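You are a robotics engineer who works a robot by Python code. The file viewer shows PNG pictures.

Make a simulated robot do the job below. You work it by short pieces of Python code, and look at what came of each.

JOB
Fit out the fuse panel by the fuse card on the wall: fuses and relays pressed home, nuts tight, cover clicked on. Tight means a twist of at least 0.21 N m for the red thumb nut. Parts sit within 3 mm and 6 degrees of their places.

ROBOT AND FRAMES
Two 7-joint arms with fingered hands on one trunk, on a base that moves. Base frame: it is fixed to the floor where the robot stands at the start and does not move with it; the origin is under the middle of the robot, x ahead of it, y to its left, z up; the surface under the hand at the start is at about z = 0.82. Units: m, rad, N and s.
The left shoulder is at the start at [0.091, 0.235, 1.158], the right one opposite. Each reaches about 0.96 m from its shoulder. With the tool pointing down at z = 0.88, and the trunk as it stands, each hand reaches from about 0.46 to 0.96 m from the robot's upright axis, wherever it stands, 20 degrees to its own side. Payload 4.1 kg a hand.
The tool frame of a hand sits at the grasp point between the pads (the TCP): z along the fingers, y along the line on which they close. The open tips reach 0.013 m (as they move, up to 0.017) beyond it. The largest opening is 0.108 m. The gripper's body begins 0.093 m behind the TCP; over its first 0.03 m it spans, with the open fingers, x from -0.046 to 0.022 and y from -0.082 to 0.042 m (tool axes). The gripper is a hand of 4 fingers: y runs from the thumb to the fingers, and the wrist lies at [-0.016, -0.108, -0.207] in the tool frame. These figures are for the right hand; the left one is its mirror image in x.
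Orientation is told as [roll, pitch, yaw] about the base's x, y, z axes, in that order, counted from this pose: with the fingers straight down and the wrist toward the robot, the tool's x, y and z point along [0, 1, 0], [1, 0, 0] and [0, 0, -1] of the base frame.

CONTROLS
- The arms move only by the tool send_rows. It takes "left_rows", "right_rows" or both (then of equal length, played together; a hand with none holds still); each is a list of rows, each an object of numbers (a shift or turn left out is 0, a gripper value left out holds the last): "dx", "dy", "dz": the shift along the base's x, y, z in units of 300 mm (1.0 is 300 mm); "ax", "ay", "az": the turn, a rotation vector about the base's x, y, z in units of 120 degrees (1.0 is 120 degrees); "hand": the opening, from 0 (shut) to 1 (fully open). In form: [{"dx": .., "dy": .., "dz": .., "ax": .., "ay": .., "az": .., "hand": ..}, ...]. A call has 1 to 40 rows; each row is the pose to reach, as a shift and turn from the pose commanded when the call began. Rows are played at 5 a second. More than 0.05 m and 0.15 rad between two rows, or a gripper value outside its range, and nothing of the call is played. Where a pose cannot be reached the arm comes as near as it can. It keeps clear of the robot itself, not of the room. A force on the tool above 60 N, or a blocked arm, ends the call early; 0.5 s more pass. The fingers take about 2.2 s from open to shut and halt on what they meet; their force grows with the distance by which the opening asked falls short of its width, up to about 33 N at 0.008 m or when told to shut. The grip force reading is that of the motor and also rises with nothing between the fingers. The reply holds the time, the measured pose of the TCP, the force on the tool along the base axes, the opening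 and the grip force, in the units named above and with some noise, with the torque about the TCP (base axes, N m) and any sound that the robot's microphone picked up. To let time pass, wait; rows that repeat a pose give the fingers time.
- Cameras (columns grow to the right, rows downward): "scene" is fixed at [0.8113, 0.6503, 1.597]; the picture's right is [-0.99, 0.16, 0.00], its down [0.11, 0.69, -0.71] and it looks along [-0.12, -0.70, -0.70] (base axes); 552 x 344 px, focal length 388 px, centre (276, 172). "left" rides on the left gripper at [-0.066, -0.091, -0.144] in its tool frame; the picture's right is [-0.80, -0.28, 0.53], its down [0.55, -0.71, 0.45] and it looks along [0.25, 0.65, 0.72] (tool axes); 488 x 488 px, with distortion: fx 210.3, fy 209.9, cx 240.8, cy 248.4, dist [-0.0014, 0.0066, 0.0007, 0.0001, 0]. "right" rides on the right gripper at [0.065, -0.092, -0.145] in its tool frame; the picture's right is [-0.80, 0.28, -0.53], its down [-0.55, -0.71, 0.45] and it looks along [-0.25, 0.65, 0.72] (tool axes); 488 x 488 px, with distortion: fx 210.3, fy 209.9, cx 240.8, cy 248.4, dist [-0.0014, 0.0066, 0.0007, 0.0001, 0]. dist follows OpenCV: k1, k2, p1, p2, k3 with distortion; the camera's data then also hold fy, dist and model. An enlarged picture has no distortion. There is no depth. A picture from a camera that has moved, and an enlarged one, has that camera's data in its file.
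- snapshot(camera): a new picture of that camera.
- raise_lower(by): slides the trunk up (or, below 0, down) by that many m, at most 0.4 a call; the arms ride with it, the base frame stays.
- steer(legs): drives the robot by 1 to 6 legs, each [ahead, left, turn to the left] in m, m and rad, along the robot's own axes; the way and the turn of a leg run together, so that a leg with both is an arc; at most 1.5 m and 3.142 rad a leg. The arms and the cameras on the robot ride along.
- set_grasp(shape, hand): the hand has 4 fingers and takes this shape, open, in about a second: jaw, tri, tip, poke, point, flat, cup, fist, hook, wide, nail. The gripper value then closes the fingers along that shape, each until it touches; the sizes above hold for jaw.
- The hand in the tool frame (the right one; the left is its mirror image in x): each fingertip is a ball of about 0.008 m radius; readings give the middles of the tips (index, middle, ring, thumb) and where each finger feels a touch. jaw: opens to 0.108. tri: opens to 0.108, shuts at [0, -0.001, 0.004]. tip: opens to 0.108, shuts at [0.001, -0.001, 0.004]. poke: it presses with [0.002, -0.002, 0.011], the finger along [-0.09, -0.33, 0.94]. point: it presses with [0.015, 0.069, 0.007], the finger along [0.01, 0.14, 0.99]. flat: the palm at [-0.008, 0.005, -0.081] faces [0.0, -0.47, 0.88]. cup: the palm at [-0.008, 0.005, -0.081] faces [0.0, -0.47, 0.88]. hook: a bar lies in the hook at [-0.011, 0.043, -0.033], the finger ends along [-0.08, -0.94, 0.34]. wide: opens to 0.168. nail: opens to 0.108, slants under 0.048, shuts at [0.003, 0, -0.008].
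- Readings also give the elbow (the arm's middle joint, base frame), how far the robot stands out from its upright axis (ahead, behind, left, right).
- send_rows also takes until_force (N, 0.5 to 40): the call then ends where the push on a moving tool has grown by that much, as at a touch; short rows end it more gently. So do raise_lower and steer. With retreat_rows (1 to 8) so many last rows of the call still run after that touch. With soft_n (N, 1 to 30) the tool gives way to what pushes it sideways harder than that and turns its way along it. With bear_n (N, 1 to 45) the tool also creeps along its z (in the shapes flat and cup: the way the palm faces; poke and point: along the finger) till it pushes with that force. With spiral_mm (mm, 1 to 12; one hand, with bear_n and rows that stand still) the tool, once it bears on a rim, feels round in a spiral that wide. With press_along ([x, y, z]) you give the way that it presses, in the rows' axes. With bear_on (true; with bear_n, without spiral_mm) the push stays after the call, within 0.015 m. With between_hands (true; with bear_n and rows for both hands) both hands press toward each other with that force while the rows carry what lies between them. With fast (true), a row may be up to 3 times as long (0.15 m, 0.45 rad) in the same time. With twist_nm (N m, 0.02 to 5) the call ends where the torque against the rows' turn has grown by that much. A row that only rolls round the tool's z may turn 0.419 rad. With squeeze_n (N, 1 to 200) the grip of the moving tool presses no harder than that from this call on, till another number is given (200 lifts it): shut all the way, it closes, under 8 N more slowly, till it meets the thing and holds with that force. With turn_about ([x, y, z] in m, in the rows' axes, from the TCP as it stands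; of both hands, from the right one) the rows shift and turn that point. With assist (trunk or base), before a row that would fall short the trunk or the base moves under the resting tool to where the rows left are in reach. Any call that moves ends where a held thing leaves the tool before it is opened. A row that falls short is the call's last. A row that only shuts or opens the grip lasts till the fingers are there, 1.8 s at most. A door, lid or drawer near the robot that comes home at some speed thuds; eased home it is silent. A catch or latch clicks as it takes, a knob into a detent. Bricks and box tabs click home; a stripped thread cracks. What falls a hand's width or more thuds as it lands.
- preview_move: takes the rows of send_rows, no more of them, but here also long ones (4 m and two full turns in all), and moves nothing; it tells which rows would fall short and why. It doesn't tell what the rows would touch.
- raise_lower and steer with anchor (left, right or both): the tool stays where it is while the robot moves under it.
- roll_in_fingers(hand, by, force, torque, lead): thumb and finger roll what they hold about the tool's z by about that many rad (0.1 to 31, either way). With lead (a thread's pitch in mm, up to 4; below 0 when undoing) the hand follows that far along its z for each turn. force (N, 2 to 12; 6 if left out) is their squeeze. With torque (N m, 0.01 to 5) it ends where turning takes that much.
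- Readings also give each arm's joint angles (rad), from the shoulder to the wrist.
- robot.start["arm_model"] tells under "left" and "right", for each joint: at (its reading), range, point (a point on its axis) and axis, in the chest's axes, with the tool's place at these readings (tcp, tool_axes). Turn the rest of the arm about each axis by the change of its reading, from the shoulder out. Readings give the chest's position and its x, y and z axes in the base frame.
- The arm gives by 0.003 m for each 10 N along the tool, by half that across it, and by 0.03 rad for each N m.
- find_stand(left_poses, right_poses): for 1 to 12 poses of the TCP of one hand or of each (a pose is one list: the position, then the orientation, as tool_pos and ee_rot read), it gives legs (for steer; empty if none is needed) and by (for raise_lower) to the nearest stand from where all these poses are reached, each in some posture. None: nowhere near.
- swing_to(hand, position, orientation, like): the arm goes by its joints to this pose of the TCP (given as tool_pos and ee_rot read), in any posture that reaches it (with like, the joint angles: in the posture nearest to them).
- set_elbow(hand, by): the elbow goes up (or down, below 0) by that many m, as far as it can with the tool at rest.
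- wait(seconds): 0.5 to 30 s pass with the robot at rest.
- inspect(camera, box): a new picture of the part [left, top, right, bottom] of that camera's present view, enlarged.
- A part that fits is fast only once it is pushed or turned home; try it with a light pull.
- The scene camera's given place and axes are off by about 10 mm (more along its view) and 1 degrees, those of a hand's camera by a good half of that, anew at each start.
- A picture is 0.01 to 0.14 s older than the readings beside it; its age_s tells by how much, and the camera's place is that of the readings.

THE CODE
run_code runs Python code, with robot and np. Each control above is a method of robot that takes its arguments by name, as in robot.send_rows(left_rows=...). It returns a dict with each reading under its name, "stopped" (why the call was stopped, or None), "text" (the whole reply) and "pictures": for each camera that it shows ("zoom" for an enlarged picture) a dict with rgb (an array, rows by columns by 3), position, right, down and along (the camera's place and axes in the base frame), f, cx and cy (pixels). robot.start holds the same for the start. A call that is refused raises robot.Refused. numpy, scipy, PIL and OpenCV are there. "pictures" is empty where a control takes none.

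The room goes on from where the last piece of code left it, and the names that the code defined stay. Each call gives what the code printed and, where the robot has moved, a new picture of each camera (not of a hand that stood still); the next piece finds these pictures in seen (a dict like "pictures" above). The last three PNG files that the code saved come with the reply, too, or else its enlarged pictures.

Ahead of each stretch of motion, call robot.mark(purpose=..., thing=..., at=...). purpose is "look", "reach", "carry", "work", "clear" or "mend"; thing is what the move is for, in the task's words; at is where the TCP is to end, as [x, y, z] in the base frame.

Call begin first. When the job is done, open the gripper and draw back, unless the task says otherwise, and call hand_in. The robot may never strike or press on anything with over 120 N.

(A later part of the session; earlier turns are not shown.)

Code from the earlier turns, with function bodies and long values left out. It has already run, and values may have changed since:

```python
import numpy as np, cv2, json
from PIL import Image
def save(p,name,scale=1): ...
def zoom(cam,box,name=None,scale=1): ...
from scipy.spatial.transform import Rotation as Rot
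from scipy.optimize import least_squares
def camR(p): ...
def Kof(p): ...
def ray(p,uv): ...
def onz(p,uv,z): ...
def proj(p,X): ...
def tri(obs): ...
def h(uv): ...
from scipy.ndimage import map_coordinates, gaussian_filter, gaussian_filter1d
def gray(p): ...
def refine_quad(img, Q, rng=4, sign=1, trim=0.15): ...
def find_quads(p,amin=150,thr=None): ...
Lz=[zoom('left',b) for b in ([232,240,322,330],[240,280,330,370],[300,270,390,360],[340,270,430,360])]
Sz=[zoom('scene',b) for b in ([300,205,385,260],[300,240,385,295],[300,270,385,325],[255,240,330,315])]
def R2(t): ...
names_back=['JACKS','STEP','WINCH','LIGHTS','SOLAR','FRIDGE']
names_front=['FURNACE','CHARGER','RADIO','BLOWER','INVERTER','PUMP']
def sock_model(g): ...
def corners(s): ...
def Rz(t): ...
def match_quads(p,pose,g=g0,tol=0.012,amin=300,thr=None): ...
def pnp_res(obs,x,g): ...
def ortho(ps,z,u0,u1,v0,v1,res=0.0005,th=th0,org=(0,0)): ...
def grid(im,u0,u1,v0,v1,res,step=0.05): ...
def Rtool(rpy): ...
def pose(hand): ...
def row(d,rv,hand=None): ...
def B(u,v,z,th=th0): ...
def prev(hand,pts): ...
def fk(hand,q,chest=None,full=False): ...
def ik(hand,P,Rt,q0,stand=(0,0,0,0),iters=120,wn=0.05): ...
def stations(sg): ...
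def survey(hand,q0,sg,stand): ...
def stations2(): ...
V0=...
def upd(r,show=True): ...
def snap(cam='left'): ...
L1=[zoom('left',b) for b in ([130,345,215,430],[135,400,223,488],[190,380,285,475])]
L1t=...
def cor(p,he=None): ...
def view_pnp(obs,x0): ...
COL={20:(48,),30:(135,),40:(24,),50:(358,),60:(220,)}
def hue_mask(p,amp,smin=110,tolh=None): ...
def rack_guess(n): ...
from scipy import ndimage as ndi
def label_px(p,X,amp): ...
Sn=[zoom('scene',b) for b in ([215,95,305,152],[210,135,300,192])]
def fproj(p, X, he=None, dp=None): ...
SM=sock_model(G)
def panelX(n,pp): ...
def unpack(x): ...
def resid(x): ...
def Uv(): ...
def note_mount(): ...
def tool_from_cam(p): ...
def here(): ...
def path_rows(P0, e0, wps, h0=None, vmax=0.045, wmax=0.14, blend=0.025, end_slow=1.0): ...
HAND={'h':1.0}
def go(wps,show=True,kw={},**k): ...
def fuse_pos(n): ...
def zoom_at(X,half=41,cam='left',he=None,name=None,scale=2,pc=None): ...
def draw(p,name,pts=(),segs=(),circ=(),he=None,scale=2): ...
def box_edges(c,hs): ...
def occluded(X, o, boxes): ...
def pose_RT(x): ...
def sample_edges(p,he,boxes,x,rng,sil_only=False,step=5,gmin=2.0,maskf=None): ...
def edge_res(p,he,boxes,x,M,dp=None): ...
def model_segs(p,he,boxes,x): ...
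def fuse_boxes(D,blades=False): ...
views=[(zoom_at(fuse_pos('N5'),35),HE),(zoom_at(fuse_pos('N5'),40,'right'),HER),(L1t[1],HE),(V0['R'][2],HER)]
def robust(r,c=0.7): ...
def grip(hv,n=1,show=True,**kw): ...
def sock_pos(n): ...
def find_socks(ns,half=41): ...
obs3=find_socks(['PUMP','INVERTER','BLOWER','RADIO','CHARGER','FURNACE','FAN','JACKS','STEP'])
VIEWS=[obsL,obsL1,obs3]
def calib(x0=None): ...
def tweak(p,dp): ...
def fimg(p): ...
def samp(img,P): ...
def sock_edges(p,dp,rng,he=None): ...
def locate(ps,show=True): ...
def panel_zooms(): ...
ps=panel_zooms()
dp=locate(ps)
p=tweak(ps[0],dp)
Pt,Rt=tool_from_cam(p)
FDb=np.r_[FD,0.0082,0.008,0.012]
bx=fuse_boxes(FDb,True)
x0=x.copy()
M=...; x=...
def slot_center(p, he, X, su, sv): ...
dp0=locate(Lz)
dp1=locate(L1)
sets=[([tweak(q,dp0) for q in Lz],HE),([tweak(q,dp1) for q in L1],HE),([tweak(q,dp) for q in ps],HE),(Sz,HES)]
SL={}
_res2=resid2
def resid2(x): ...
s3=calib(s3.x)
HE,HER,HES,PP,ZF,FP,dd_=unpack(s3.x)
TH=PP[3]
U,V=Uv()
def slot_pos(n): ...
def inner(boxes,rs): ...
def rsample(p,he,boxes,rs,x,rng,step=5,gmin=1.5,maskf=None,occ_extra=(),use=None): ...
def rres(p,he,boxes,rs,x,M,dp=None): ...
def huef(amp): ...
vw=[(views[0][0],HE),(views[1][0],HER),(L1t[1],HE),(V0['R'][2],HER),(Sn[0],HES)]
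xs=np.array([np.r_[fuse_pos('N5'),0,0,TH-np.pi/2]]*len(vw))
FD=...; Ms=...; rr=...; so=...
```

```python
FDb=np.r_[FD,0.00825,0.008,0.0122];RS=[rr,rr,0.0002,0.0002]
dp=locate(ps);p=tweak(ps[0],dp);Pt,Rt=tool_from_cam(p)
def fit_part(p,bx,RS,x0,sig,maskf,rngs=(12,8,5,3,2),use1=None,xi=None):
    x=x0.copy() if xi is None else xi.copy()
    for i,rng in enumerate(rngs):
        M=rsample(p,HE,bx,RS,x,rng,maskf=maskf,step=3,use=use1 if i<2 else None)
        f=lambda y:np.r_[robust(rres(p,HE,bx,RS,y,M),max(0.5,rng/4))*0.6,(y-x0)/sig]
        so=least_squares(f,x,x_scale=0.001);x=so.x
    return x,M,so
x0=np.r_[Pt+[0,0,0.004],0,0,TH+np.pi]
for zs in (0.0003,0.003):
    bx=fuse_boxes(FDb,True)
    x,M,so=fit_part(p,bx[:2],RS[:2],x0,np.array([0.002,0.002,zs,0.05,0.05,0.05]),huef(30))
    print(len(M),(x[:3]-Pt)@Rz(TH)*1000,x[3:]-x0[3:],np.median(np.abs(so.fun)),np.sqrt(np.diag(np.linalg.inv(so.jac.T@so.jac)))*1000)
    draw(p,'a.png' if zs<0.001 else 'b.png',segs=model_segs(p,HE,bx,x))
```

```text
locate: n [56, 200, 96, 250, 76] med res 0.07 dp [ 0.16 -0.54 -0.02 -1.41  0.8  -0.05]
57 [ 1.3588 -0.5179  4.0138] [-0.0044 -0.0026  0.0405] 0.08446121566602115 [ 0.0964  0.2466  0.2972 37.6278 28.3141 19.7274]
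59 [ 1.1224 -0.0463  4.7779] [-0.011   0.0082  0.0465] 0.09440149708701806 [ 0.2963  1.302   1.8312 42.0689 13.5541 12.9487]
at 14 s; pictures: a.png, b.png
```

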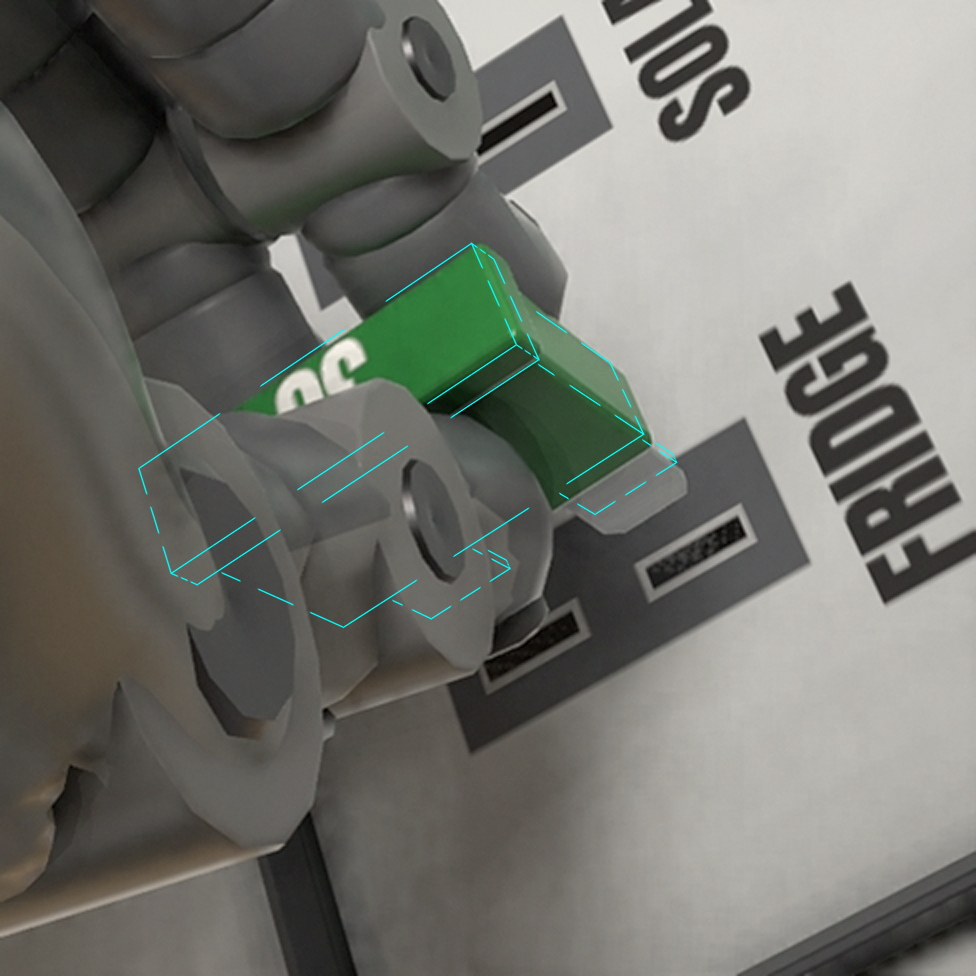

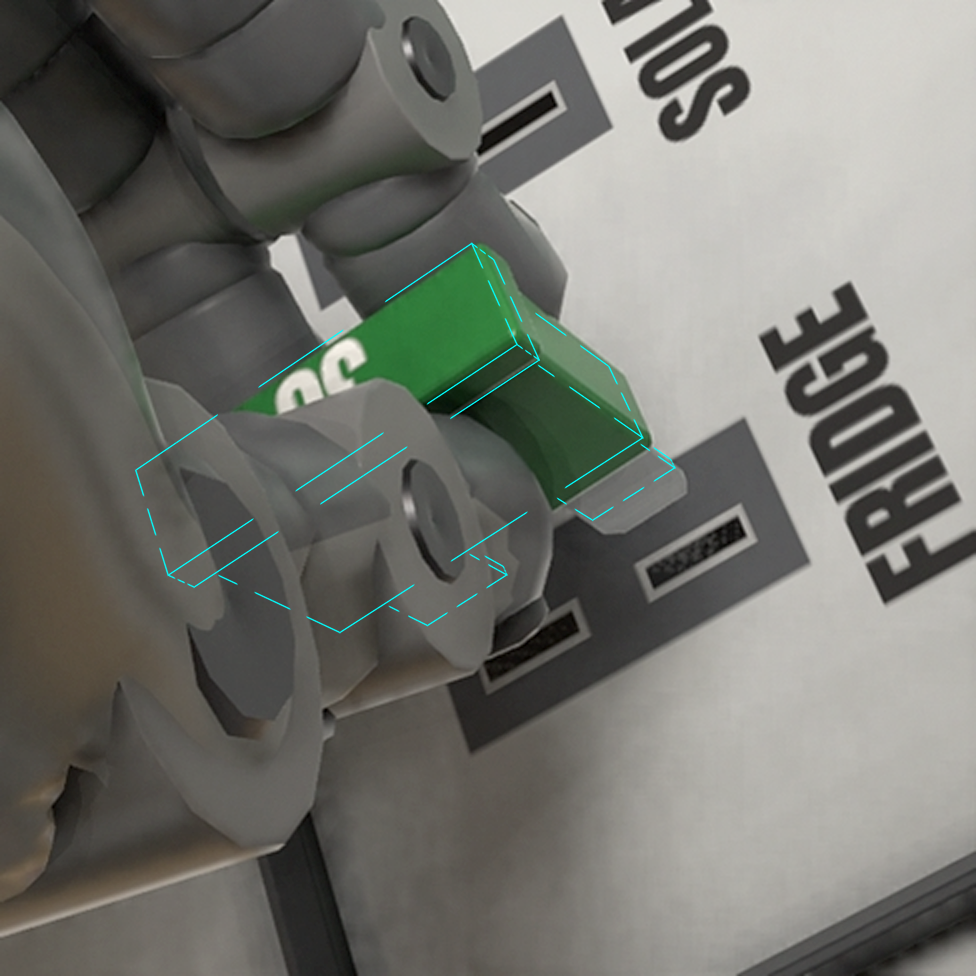

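```python
def chroma(p,amp):
    key='_c%d'%amp
    if key not in p:
        im=fimg(p);hh=np.radians(COL[amp][0]);a=im[...,0]-0.5*(im[...,1]+im[...,2]);b=0.866*(im[...,1]-im[...,2])
        al=a*np.cos(hh)+b*np.sin(hh);pe=np.abs(-a*np.sin(hh)+b*np.cos(hh))
        p[key]=(al-0.5*pe)/(im.max(2)+12)
    return p[key]
def huef2(amp):
    def mf(p,m,n,bi):
        c=chroma(p,amp);a=(m-2.5*n).round().astype(int);b=(m+2.5*n).round().astype(int);ci,co=c[a[1],a[0]],c[b[1],b[0]]
        if bi>1:return ci<0.2 and co<0.2
        return ci>0.15 and co<0.6*ci
    return mf
def draw_M(p,name,M,segs):
    draw(p,name,segs=segs);im=np.array(Image.open(name))
    for m in M:cv2.circle(im,(int(m[5]*2+1),int(m[6]*2+1)),2,(255,0,255),-1)
    Image.fromarray(im).save(name)
for zs in (0.0003,0.003):
    x,M,so=fit_part(p,bx[:2],RS[:2],x0,np.array([0.002,0.002,zs,0.08,0.08,0.05]),huef2(30),rngs=(14,10,8,5,3,2))
    print(len(M),(x[:3]-Pt)@Rz(TH)*1000,x[3:]-x0[3:],np.median(np.abs(so.fun)),np.sqrt(np.diag(np.linalg.inv(so.jac.T@so.jac)))*1000)
    draw_M(p,'a.png' if zs<0.001 else 'b.png',M,model_segs(p,HE,bx,x))
```

```text
109 [ 0.4206 -0.8553  4.0443] [-0.0974 -0.0024  0.0389] 0.09871752117401211 [ 0.0909  0.2322  0.2966  6.61    9.1093 10.9675]
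104 [-0.3869  0.7573  6.3902] [-0.0758  0.0043  0.0431] 0.0996307113741405 [ 0.2089  0.9638  1.2965 11.3723  9.2481 11.3529]
at 14 s; pictures: a.png, b.png
```

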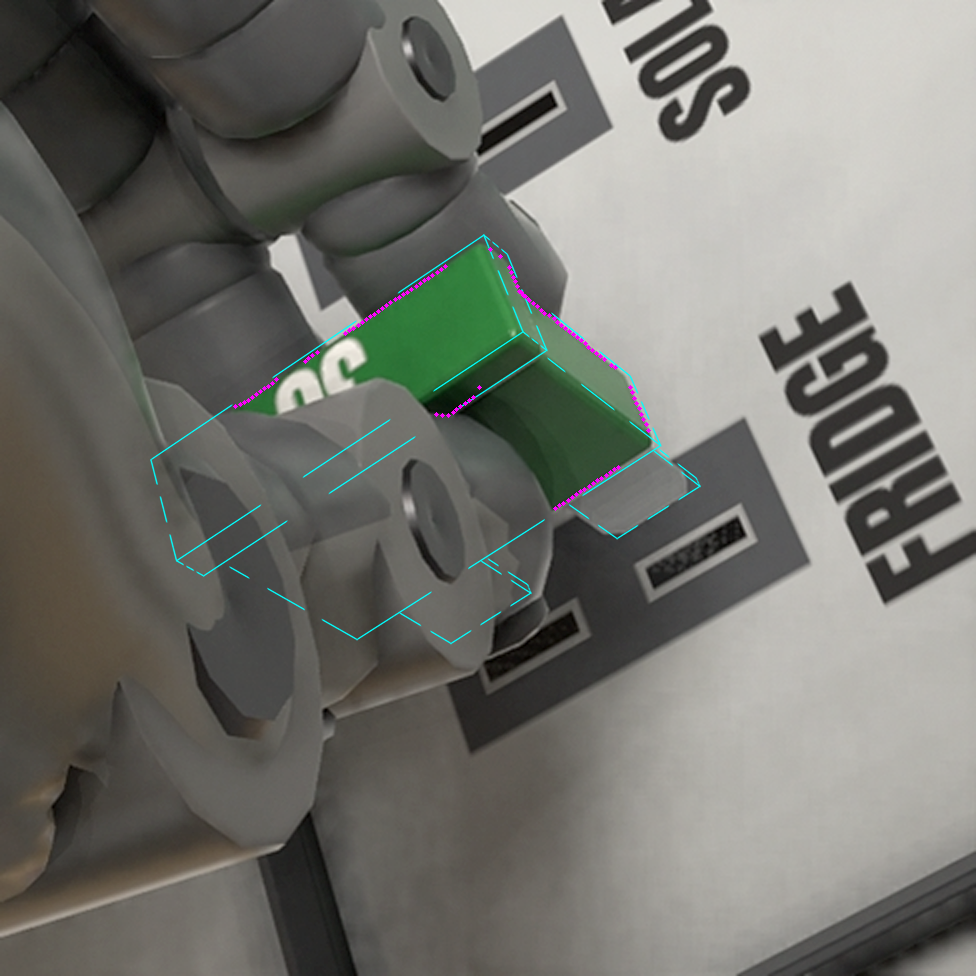

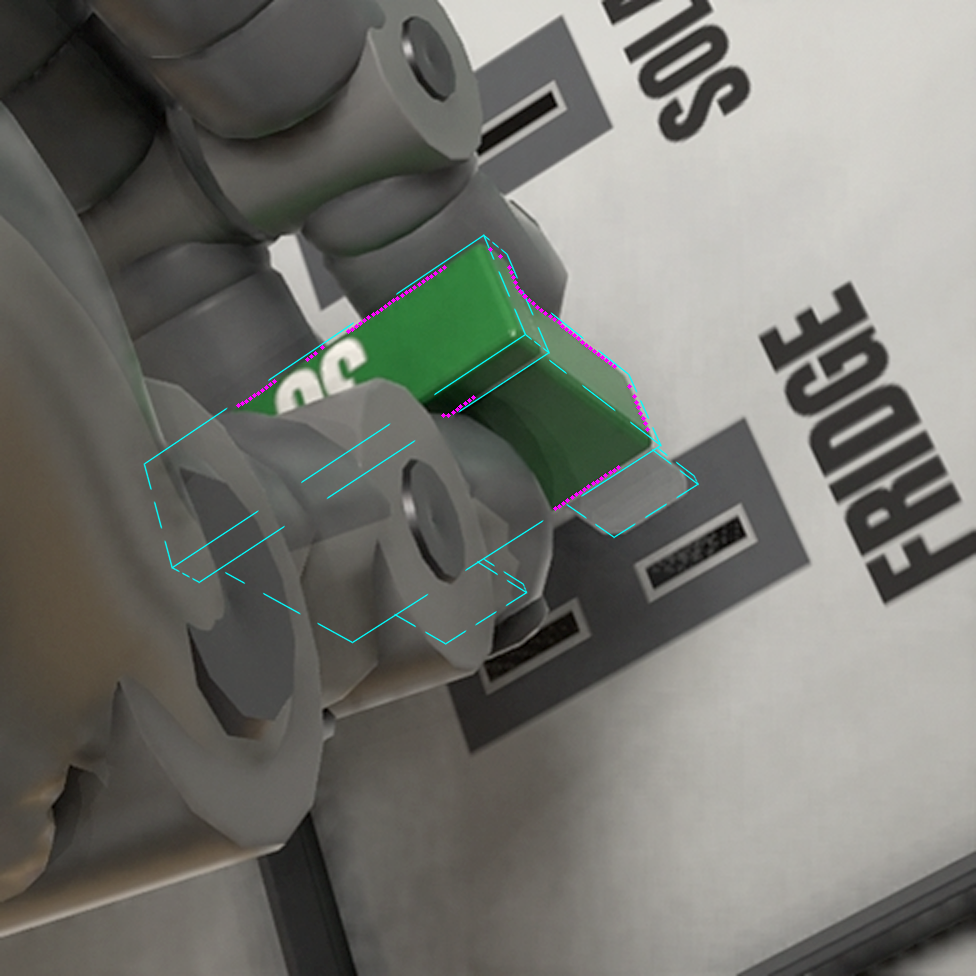

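```python
def fit_fuse(p,amp,top=0.004,xi=None,tilt0=-0.09,show=True):
    Pt,Rt=tool_from_cam(p);bx=fuse_boxes(FDb,True)
    # nominal part frame in tool frame: x_part=-x_tool..., top at -top along tool z
    Rn=Rt@np.array([[-1,0,0],[0,1,0],[0,0,-1.]]).T@Rot.from_rotvec([tilt0,0,0]).as_matrix()
    yaw=np.arctan2(Rn[1,0],Rn[0,0]);rv=Rot.from_matrix(Rz(-yaw)@Rn).as_rotvec()
    c=Pt+Rt@[0.0003,-0.0001,0.0028];x0=np.r_[c+Rn@[0,0,top+0.0028],rv[:2],yaw];x=x0.copy() if xi is None else xi.copy()
    def pri(y):
        R,t=pose_RT(y);l=R.T@(c-t)
        return np.r_[l[0]/0.002,l[1]/0.0003,(l[2]+top+0.0028)/0.0004,(y[3:]-x0[3:])/0.06]
    for i,rng in enumerate((12,8,5,3,2)):
        M=rsample(p,HE,bx,RS,x,rng,maskf=huef2(amp),step=3,use=(0,1) if i<3 else None)
        so=least_squares(lambda y:np.r_[robust(rres(p,HE,bx,RS,y,M),max(0.5,rng/4))*0.6,pri(y)],x,x_scale=0.001);x=so.x
    R,t=pose_RT(x)
    if show:print('  fuse: n',len(M),'blade pts',int((M[:,0]>1).sum()),'med %.2f'%np.median(np.abs(rres(p,HE,bx,RS,x,M))),'pinch in part mm',np.round(R.T@(c-t)*1000,2),'rel rot',np.round(Rot.from_matrix(Rn.T@R).as_rotvec(),3))
    return x,M
BL=FDb[5]+FDb[8]
def fuse_err(x,n):
    R,t=pose_RT(x);tip=t+R@[0,0,-BL];e=(tip-slot_pos(n))@Rz(TH)
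    rv=Rot.from_matrix(R@Rz(TH+np.pi).T).as_rotvec()@Rz(TH)
    print('  tip vs slot (u,v,z) mm',np.round(e*1000,2),'rot (u,v,z)',np.round(rv,3));return e,rv
def tool_for(p,x,Rd,td):
    Pt,Rt=tool_from_cam(p);R,t=pose_RT(x);dR=Rd@R.T
    return td+dR@(Pt-t)-Pt,Rot.from_matrix(dR).as_rotvec()
def ease(n): 
    s=np.arange(1,n+1)/n;return s*s*(3-2*s)
def rel(dv,rv=np.zeros(3),n=3,show=True,hand=None,**kw):
    rows=[row(np.array(dv)*s,np.array(rv)*s,hand) for s in ease(n)]
    if hand is not None:HAND['h']=hand
    r=upd(robot.send_rows(left_rows=rows,**kw),show);note_mount();return r
x,M=fit_fuse(p,30);fuse_err(x,'FRIDGE')
dv,rv=tool_for(p,x,Rz(TH+np.pi),slot_pos('FRIDGE')+[0,0,BL+0.002]);print(dv,rv)
r=rel(dv,rv,3)
ps=panel_zooms();dp=locate(ps);p=tweak(ps[0],dp);x,M=fit_fuse(p,30);fuse_err(x,'FRIDGE')
def slot_segs(n):
    out=[]
    for sg in(-1,1):
        c=[slot_pos(n)+(sg*0.00825+a*0.0045)*U+b*0.001*V+[0,0,0.0003] for a,b in((1,1),(1,-1),(-1,-1),(-1,1))];out+=[(c[i],c[i-1]) for i in range(4)]
    return out
draw_M(p,'a.png',M,model_segs(p,HE,bx,x)+slot_segs('FRIDGE'));save(p,'b.png',2)
```

```text
fuse: n 159 blade pts 50 med 0.25 pinch in part mm [ 0.06 -0.15 -7.08] rel rot [-0.005  0.01   0.047]
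  tip vs slot (u,v,z) mm [-1.46  0.5  10.95] rot (u,v,z) [ 0.099 -0.007  0.05 ]
[ 0.0022  0.002  -0.0088] [-0.0932  0.0331 -0.0495]
t 15.0 stop: None | pos [0.6708 0.2854 0.8842] rot [-0.003 -0.099 -1.891] F [-0.8, 0.1, 0.5] M [-0.02, 0.0, -0.02] w 0.0027 g 33.1
  locate: n [48, 213, 89, 237, 81] med res 0.06 dp [-0.42  0.51  0.67 -0.53  0.52  1.04]
  fuse: n 150 blade pts 49 med 0.36 pinch in part mm [ 0.22 -0.14 -6.96] rel rot [-0.013  0.01   0.047]
  tip vs slot (u,v,z) mm [ 0.35 -0.22  1.93] rot (u,v,z) [ 0.005 -0.008  0.001]
at 15 s; pictures: scene, left, a.png, b.png
```

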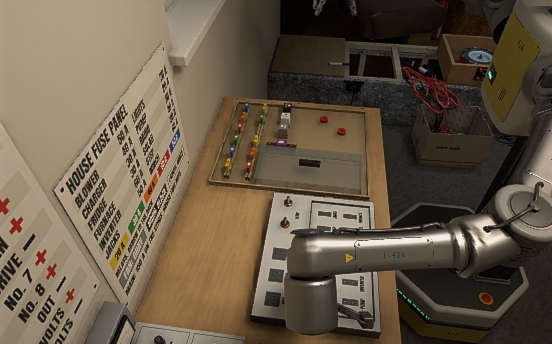

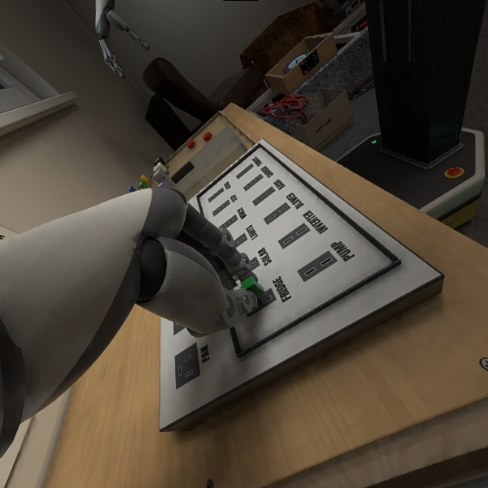

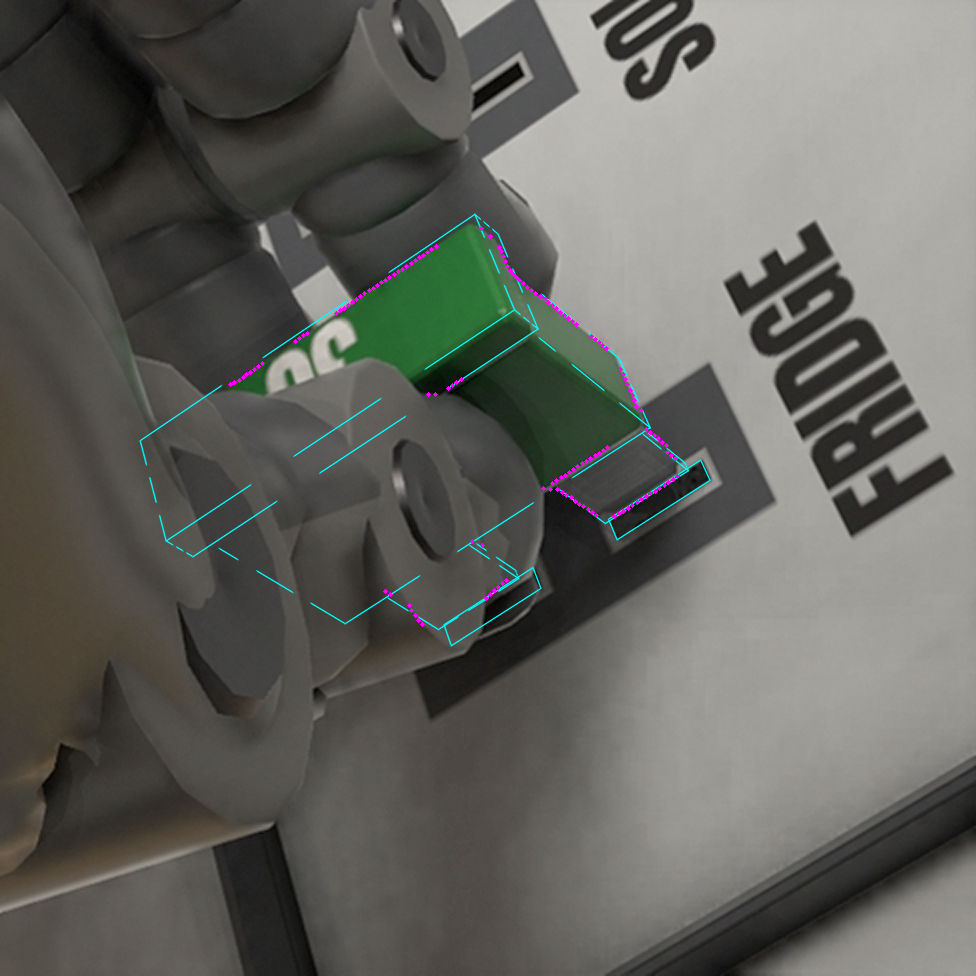

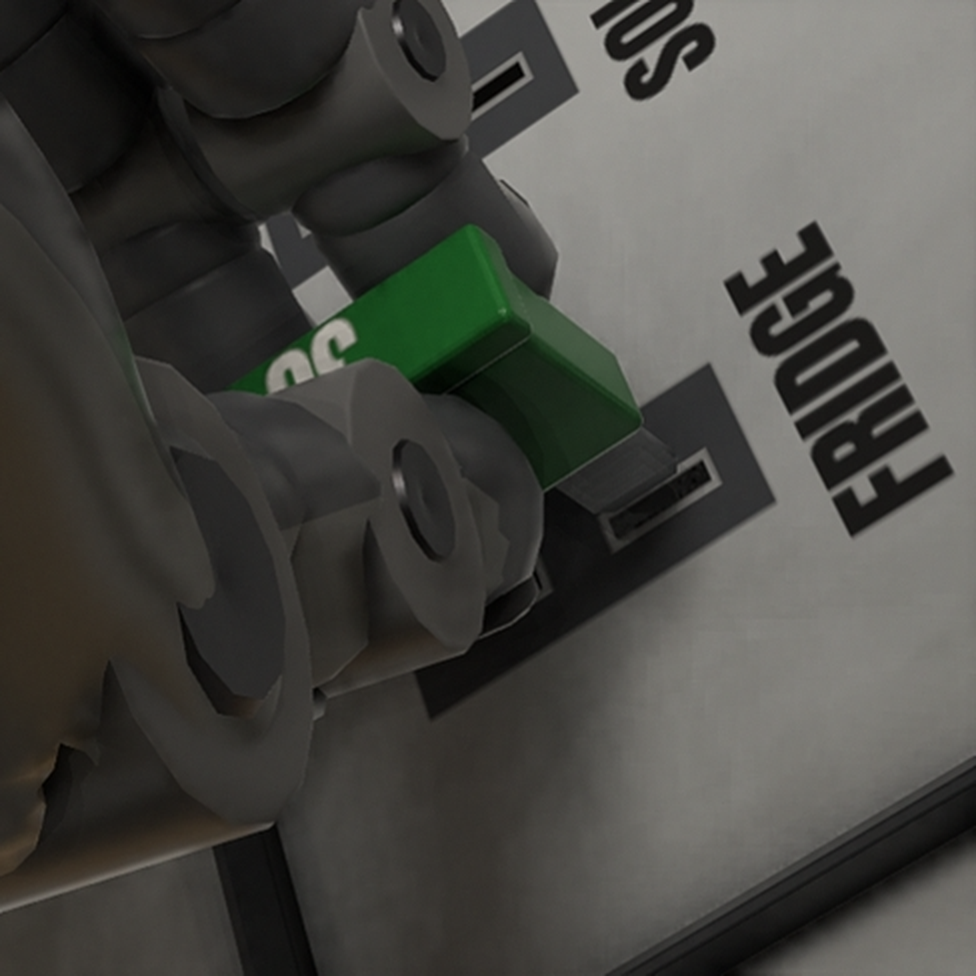

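```python
robot.mark(purpose='work',thing='press 30 A fuse into FRIDGE',at=[float(a) for a in slot_pos('FRIDGE')+[0,0,0.018]])
lat=-0.0003*U+0.0002*V
rows=[row(lat+[0,0,-0.002*k],np.zeros(3)) for k in range(1,10)]
r=upd(robot.send_rows(left_rows=rows,until_force=10));print(r['text'][:700])
ps=panel_zooms();dp=locate(ps);p=tweak(ps[0],dp);x,M=fit_fuse(p,30);fuse_err(x,'FRIDGE')
draw_M(p,'a.png',M,model_segs(p,HE,bx,x)+slot_segs('FRIDGE'));save(p,'b.png',2)
```

```text
t 17.3 stop: stopped in row 9 (left hand): the force on the tool changed by as much as was asked; the commanded pose now lies on the row's line, as far along as the tool got | pos [0.672  0.2851 0.8735] rot [-0.005 -0.099 -1.889] F [-0.1, -1.3, 1.7] M [-0.03, 0.03, 0.03] w 0.0028 g 33.5
t: 17.3
left_tool_pos: [0.672, 0.2851, 0.8735]
left_ee_rot: [-0.005, -0.099, -1.889]
left_ft_force: [-0.1, -1.3, 1.7]
left_moment: [-0.03, 0.03, 0.03]
left_gripper_width: 0.0028
left_grip_force: 33.5
left_shape: tri
left_fingertips: [[-0.0096, 0.0075, 0.0049], [0.0093, 0.0082, 0.0037], [0.0291, -0.0048, -0.0705], [-0.0016, -0.009, 0.0021]]
left_touch: [[-0.0104, 0.0045, 0.0038], [0.0096, 0.003, 0.003], -, [-0.0007, -0.005, 0.002]]
left_joint angles: [0.853, 1.285, -0.717, 0.911, 2.159, -1.761, -1.768]
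left_elbow: [0.3905, 0.3363, 1.1147]
right_tool_pos: [0.4403, -0.5964, 1.0755]
right_ee_rot: [-0.001, 0.002, -0.277]
right_ft_force: [-0.1, 1.7, 0.1]
right_moment: [0.02, 0.0, 0.0]
right_grippe
  locate: n [20, 192, 70, 265, 73] med res 0.06 dp [-0.7   0.33  0.47  0.7   0.56  0.04]
  fuse: n 139 blade pts 35 med 0.30 pinch in part mm [ 0.21 -0.12 -6.97] rel rot [0.004 0.001 0.051]
  tip vs slot (u,v,z) mm [ 0.29 -0.37 -8.98] rot (u,v,z) [-0.01   0.002  0.005]
at 17 s; pictures: scene, left, a.png, b.png
```

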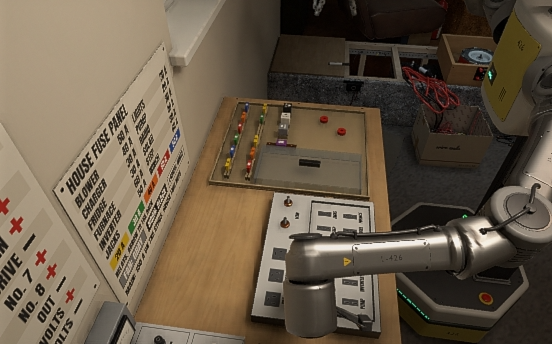

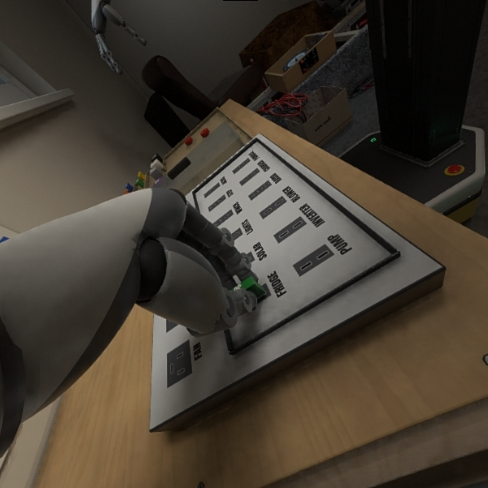

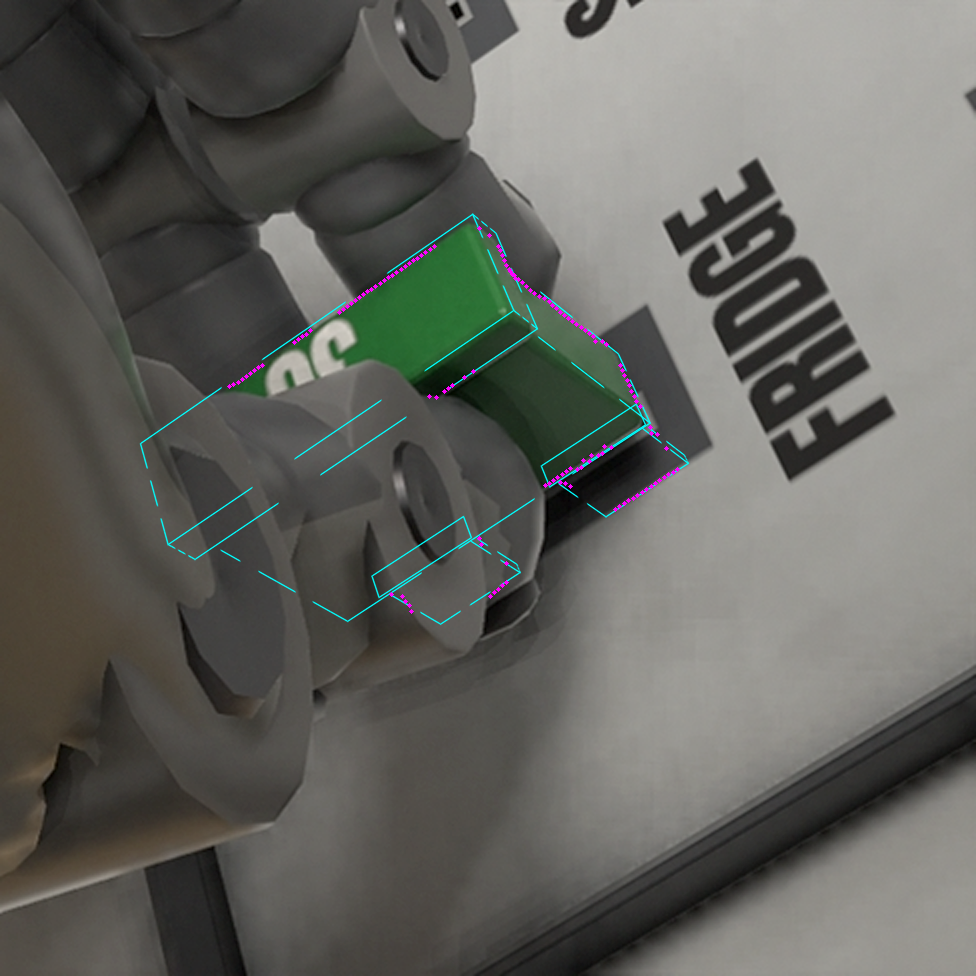

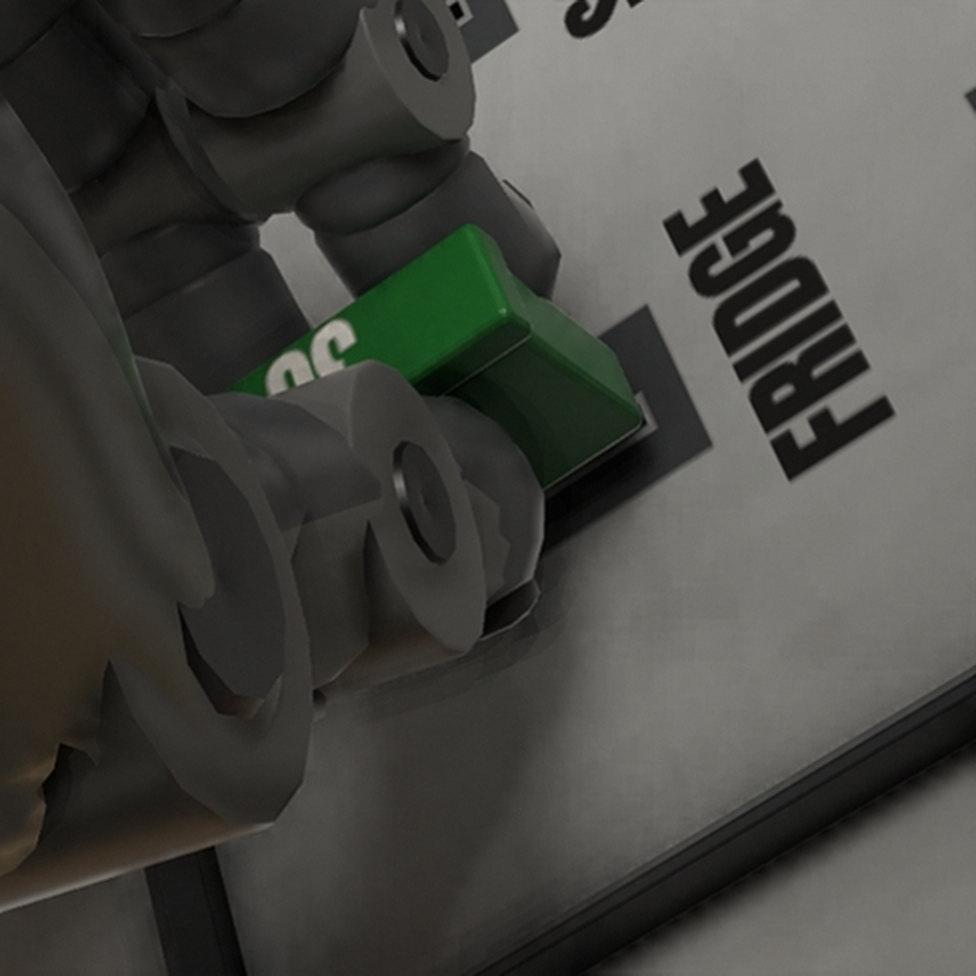

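```python
def brief(r):
    print('   ',[l for l in r['text'].split('\n') if not l.startswith(('right','left_','chest','robot x','stands','trunk','t:','left joints'))], r.get('left_mean force'))
def fit_seated(n,amp,top=0.004):
    global ps,p,x,M
    ps=panel_zooms();dp=locate(ps,False);p=tweak(ps[0],dp);x,M=fit_fuse(p,amp,top,blades=False);return fuse_err(x,n)
def fit_fuse(p,amp,top=0.004,xi=None,tilt0=-0.095,show=True,blades=True,yaw0=0.0):
    Pt,Rt=tool_from_cam(p);bx=fuse_boxes(FDb,True)
    Rn=Rt@np.array([[-1,0,0],[0,1,0],[0,0,-1.]]).T@Rot.from_rotvec([tilt0,0,0]).as_matrix()
    yaw=np.arctan2(Rn[1,0],Rn[0,0]);rv=Rot.from_matrix(Rz(-yaw)@Rn).as_rotvec()
    c=Pt+Rt@[0.0003,-0.0001,0.0028];x0=np.r_[c+Rn@[0,0,top+0.0028],rv[:2],yaw+yaw0];x=x0.copy() if xi is None else xi.copy()
    def pri(y):
        R,t=pose_RT(y);l=R.T@(c-t)
        return np.r_[l[0]/0.002,l[1]/0.0003,(l[2]+top+0.0028)/(0.0004 if blades else 0.002),(y[3:]-x0[3:])/0.06]
    for i,rng in enumerate((12,8,5,3,2)):
        M=rsample(p,HE,bx,RS,x,rng,maskf=huef2(amp),step=3,use=(0,1,3) if (i>2 and blades) else (0,1))
        so=least_squares(lambda y:np.r_[robust(rres(p,HE,bx,RS,y,M),max(0.5,rng/4))*0.6,pri(y)],x,x_scale=0.001);x=so.x
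    R,t=pose_RT(x)
    if show:print('  fuse: n',len(M),'blade pts',int((M[:,0]>1).sum()),'med %.2f'%np.median(np.abs(rres(p,HE,bx,RS,x,M))),'pinch in part mm',np.round(R.T@(c-t)*1000,2),'rel rot',np.round(Rot.from_matrix(Rn.T@R).as_rotvec(),3))
    return x,M
rows=[row([0,0,-0.002*k],np.zeros(3)) for k in range(1,10)]
r=upd(robot.send_rows(left_rows=rows,until_force=28));brief(r);print(r['left_fingertips'],r['left_touch'])
fit_seated('FRIDGE',30)
draw_M(p,'a.png',M,model_segs(p,HE,bx[:2],x));save(p,'b.png',2)
```

```text
t 19.7 stop: None | pos [0.6716 0.2853 0.8681] rot [ 0.    -0.092 -1.891] F [-4.7, 2.3, 27.5] M [-0.03, 0.01, -0.09] w 0.0039 g 33.2
    ['heard: snap'] None
[[-0.0082, 0.0075, 0.0045], [0.0081, 0.0077, 0.0026], [0.0291, -0.0048, -0.0705], [-0.0015, -0.0082, 0.0026]] [[-0.0079, 0.0042, 0.0043], [0.0087, 0.003, 0.0031], None, [-0.001, -0.0041, 0.0025]]
  fuse: n 106 blade pts 0 med 0.32 pinch in part mm [ 0.41 -0.03 -8.94] rel rot [ 0.003 -0.044  0.008]
  tip vs slot (u,v,z) mm [ -1.02  -0.2  -12.68] rot (u,v,z) [ 0.     0.044 -0.04 ]
at 20 s; pictures: scene, left, a.png, b.png
```

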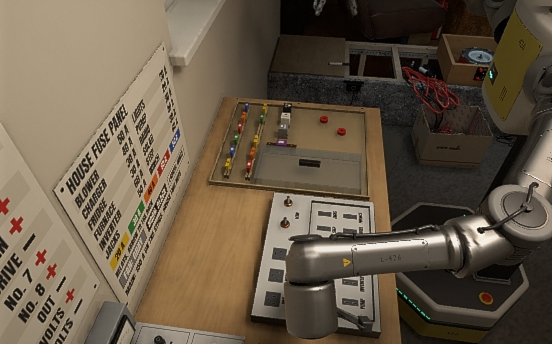

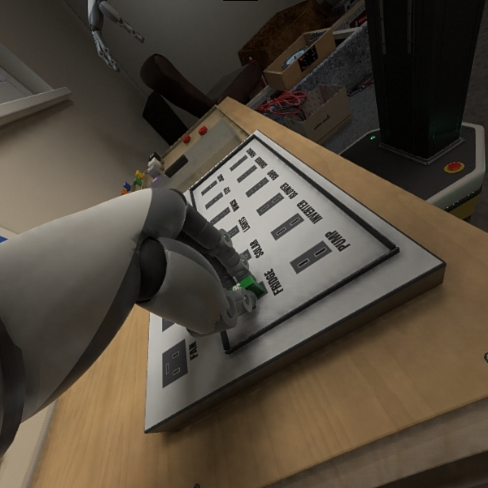

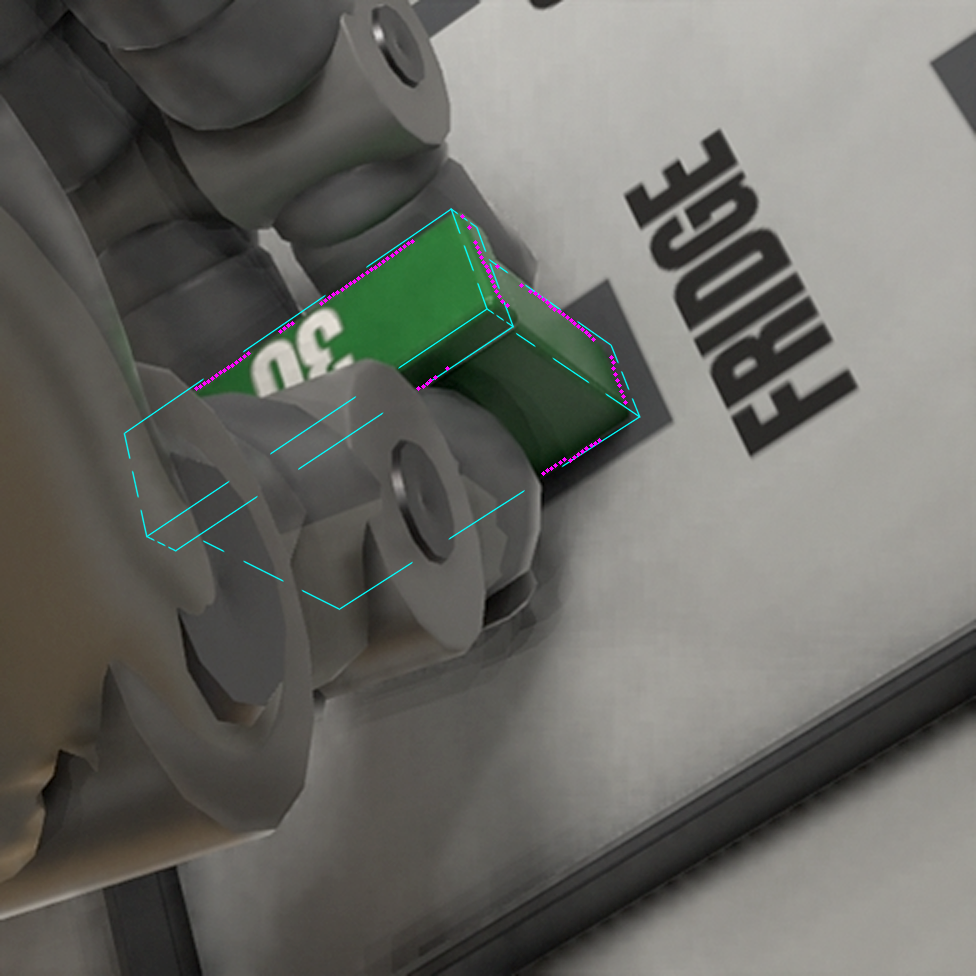

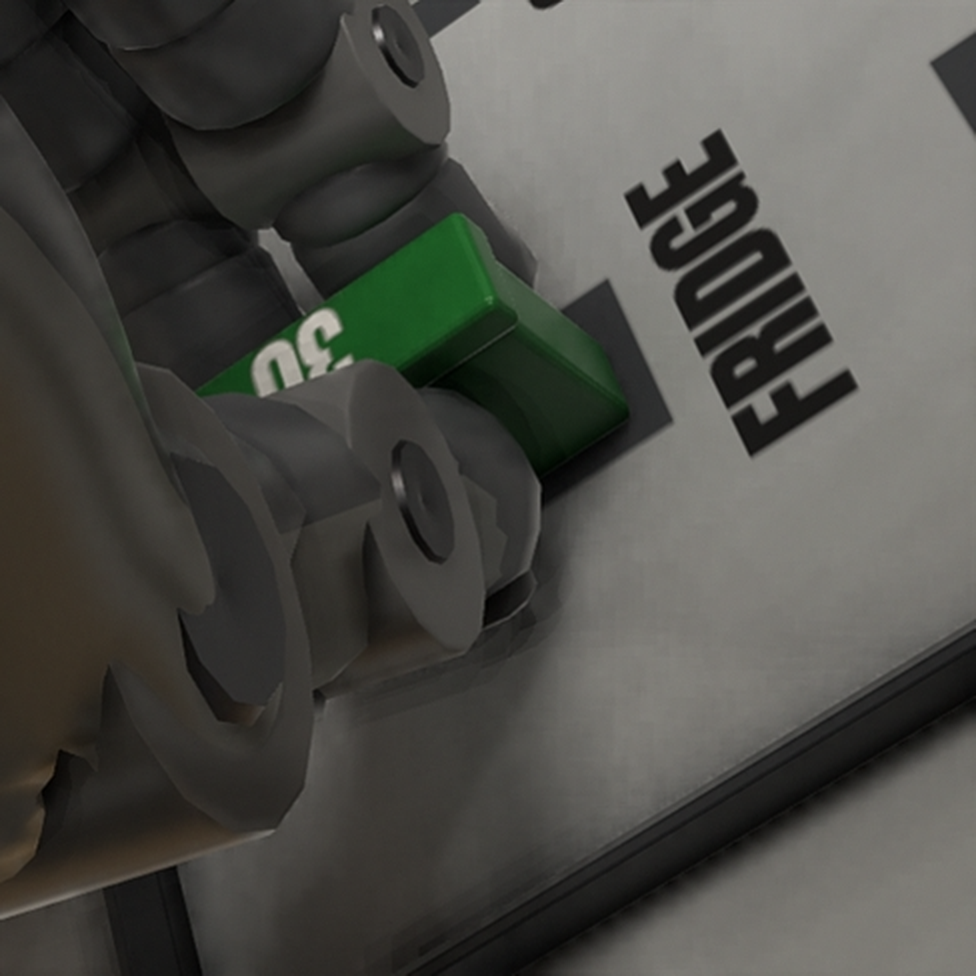

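```python
r=rel([0,0,0.015],n=3);brief(r)
fit_seated('FRIDGE',30);save(p,'b.png',2)
```

```text
t 20.8 stop: None | pos [0.6711 0.2853 0.8693] rot [-0.008 -0.097 -1.891] F [-2.6, -1.1, 0.6] M [-0.01, -0.01, -0.08] w 0.0033 g 32.9
    [] None
  fuse: n 101 blade pts 0 med 0.24 pinch in part mm [ 0.37  0.   -7.35] rel rot [-0.015 -0.005  0.041]
  tip vs slot (u,v,z) mm [ -0.38   0.27 -12.82] rot (u,v,z) [ 0.015  0.012 -0.008]
at 21 s; pictures: scene, b.png
```

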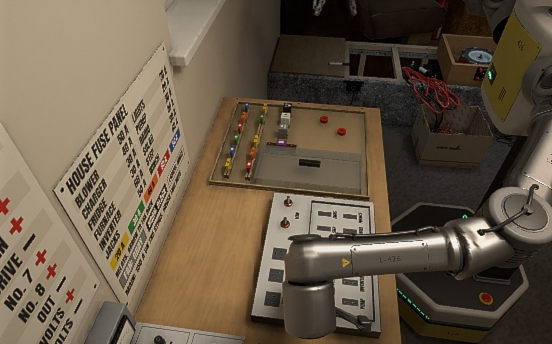

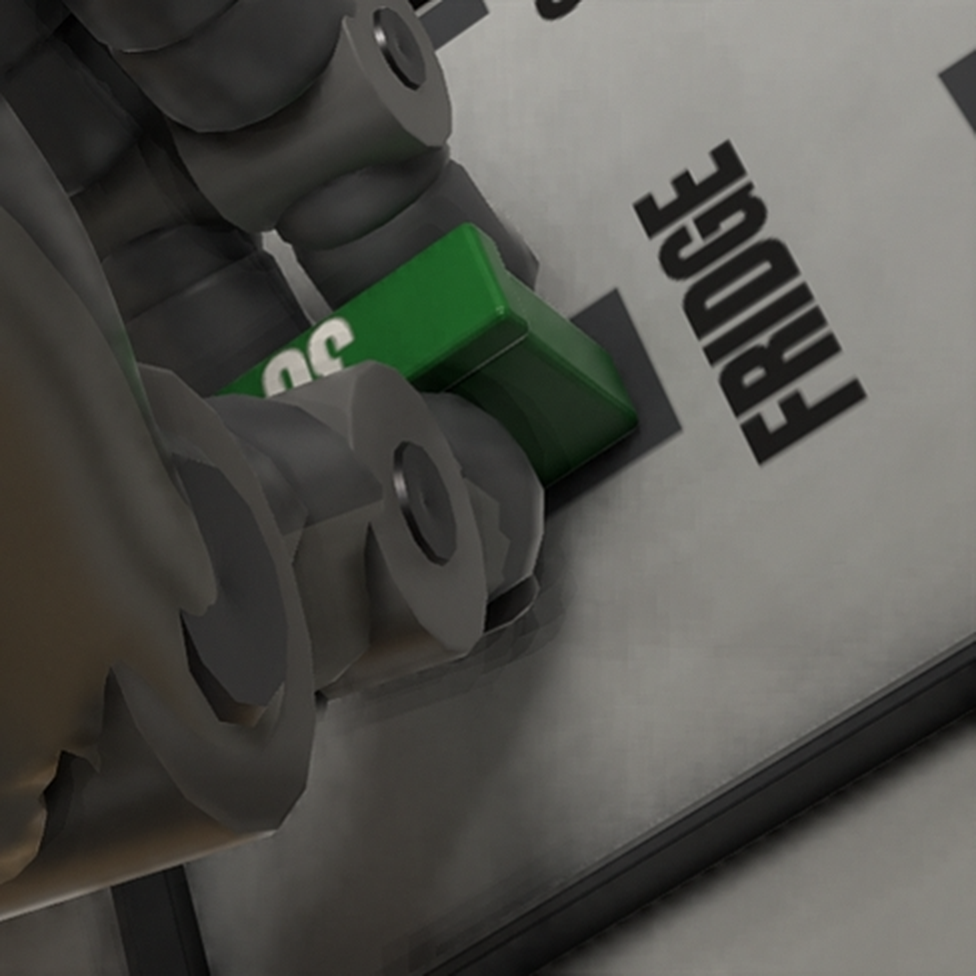

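```python
r=rel([0,0,0.0025],n=2);brief(r)
fit_seated('FRIDGE',30)
```

```text
t 21.7 stop: None | pos [0.6711 0.2853 0.8697] rot [-0.008 -0.098 -1.891] F [-1.6, -1.6, -6.5] M [-0.02, 0.04, -0.05] w 0.0032 g 33.0
    [] None
  fuse: n 99 blade pts 0 med 0.25 pinch in part mm [ 0.76  0.02 -6.78] rel rot [-0.012 -0.051  0.003]
  tip vs slot (u,v,z) mm [ -1.31   0.07 -12.89] rot (u,v,z) [ 0.012  0.059 -0.045]
at 22 s; pictures: scene, 188_zoom.png, 189_zoom.png, 190_zoom.png
```

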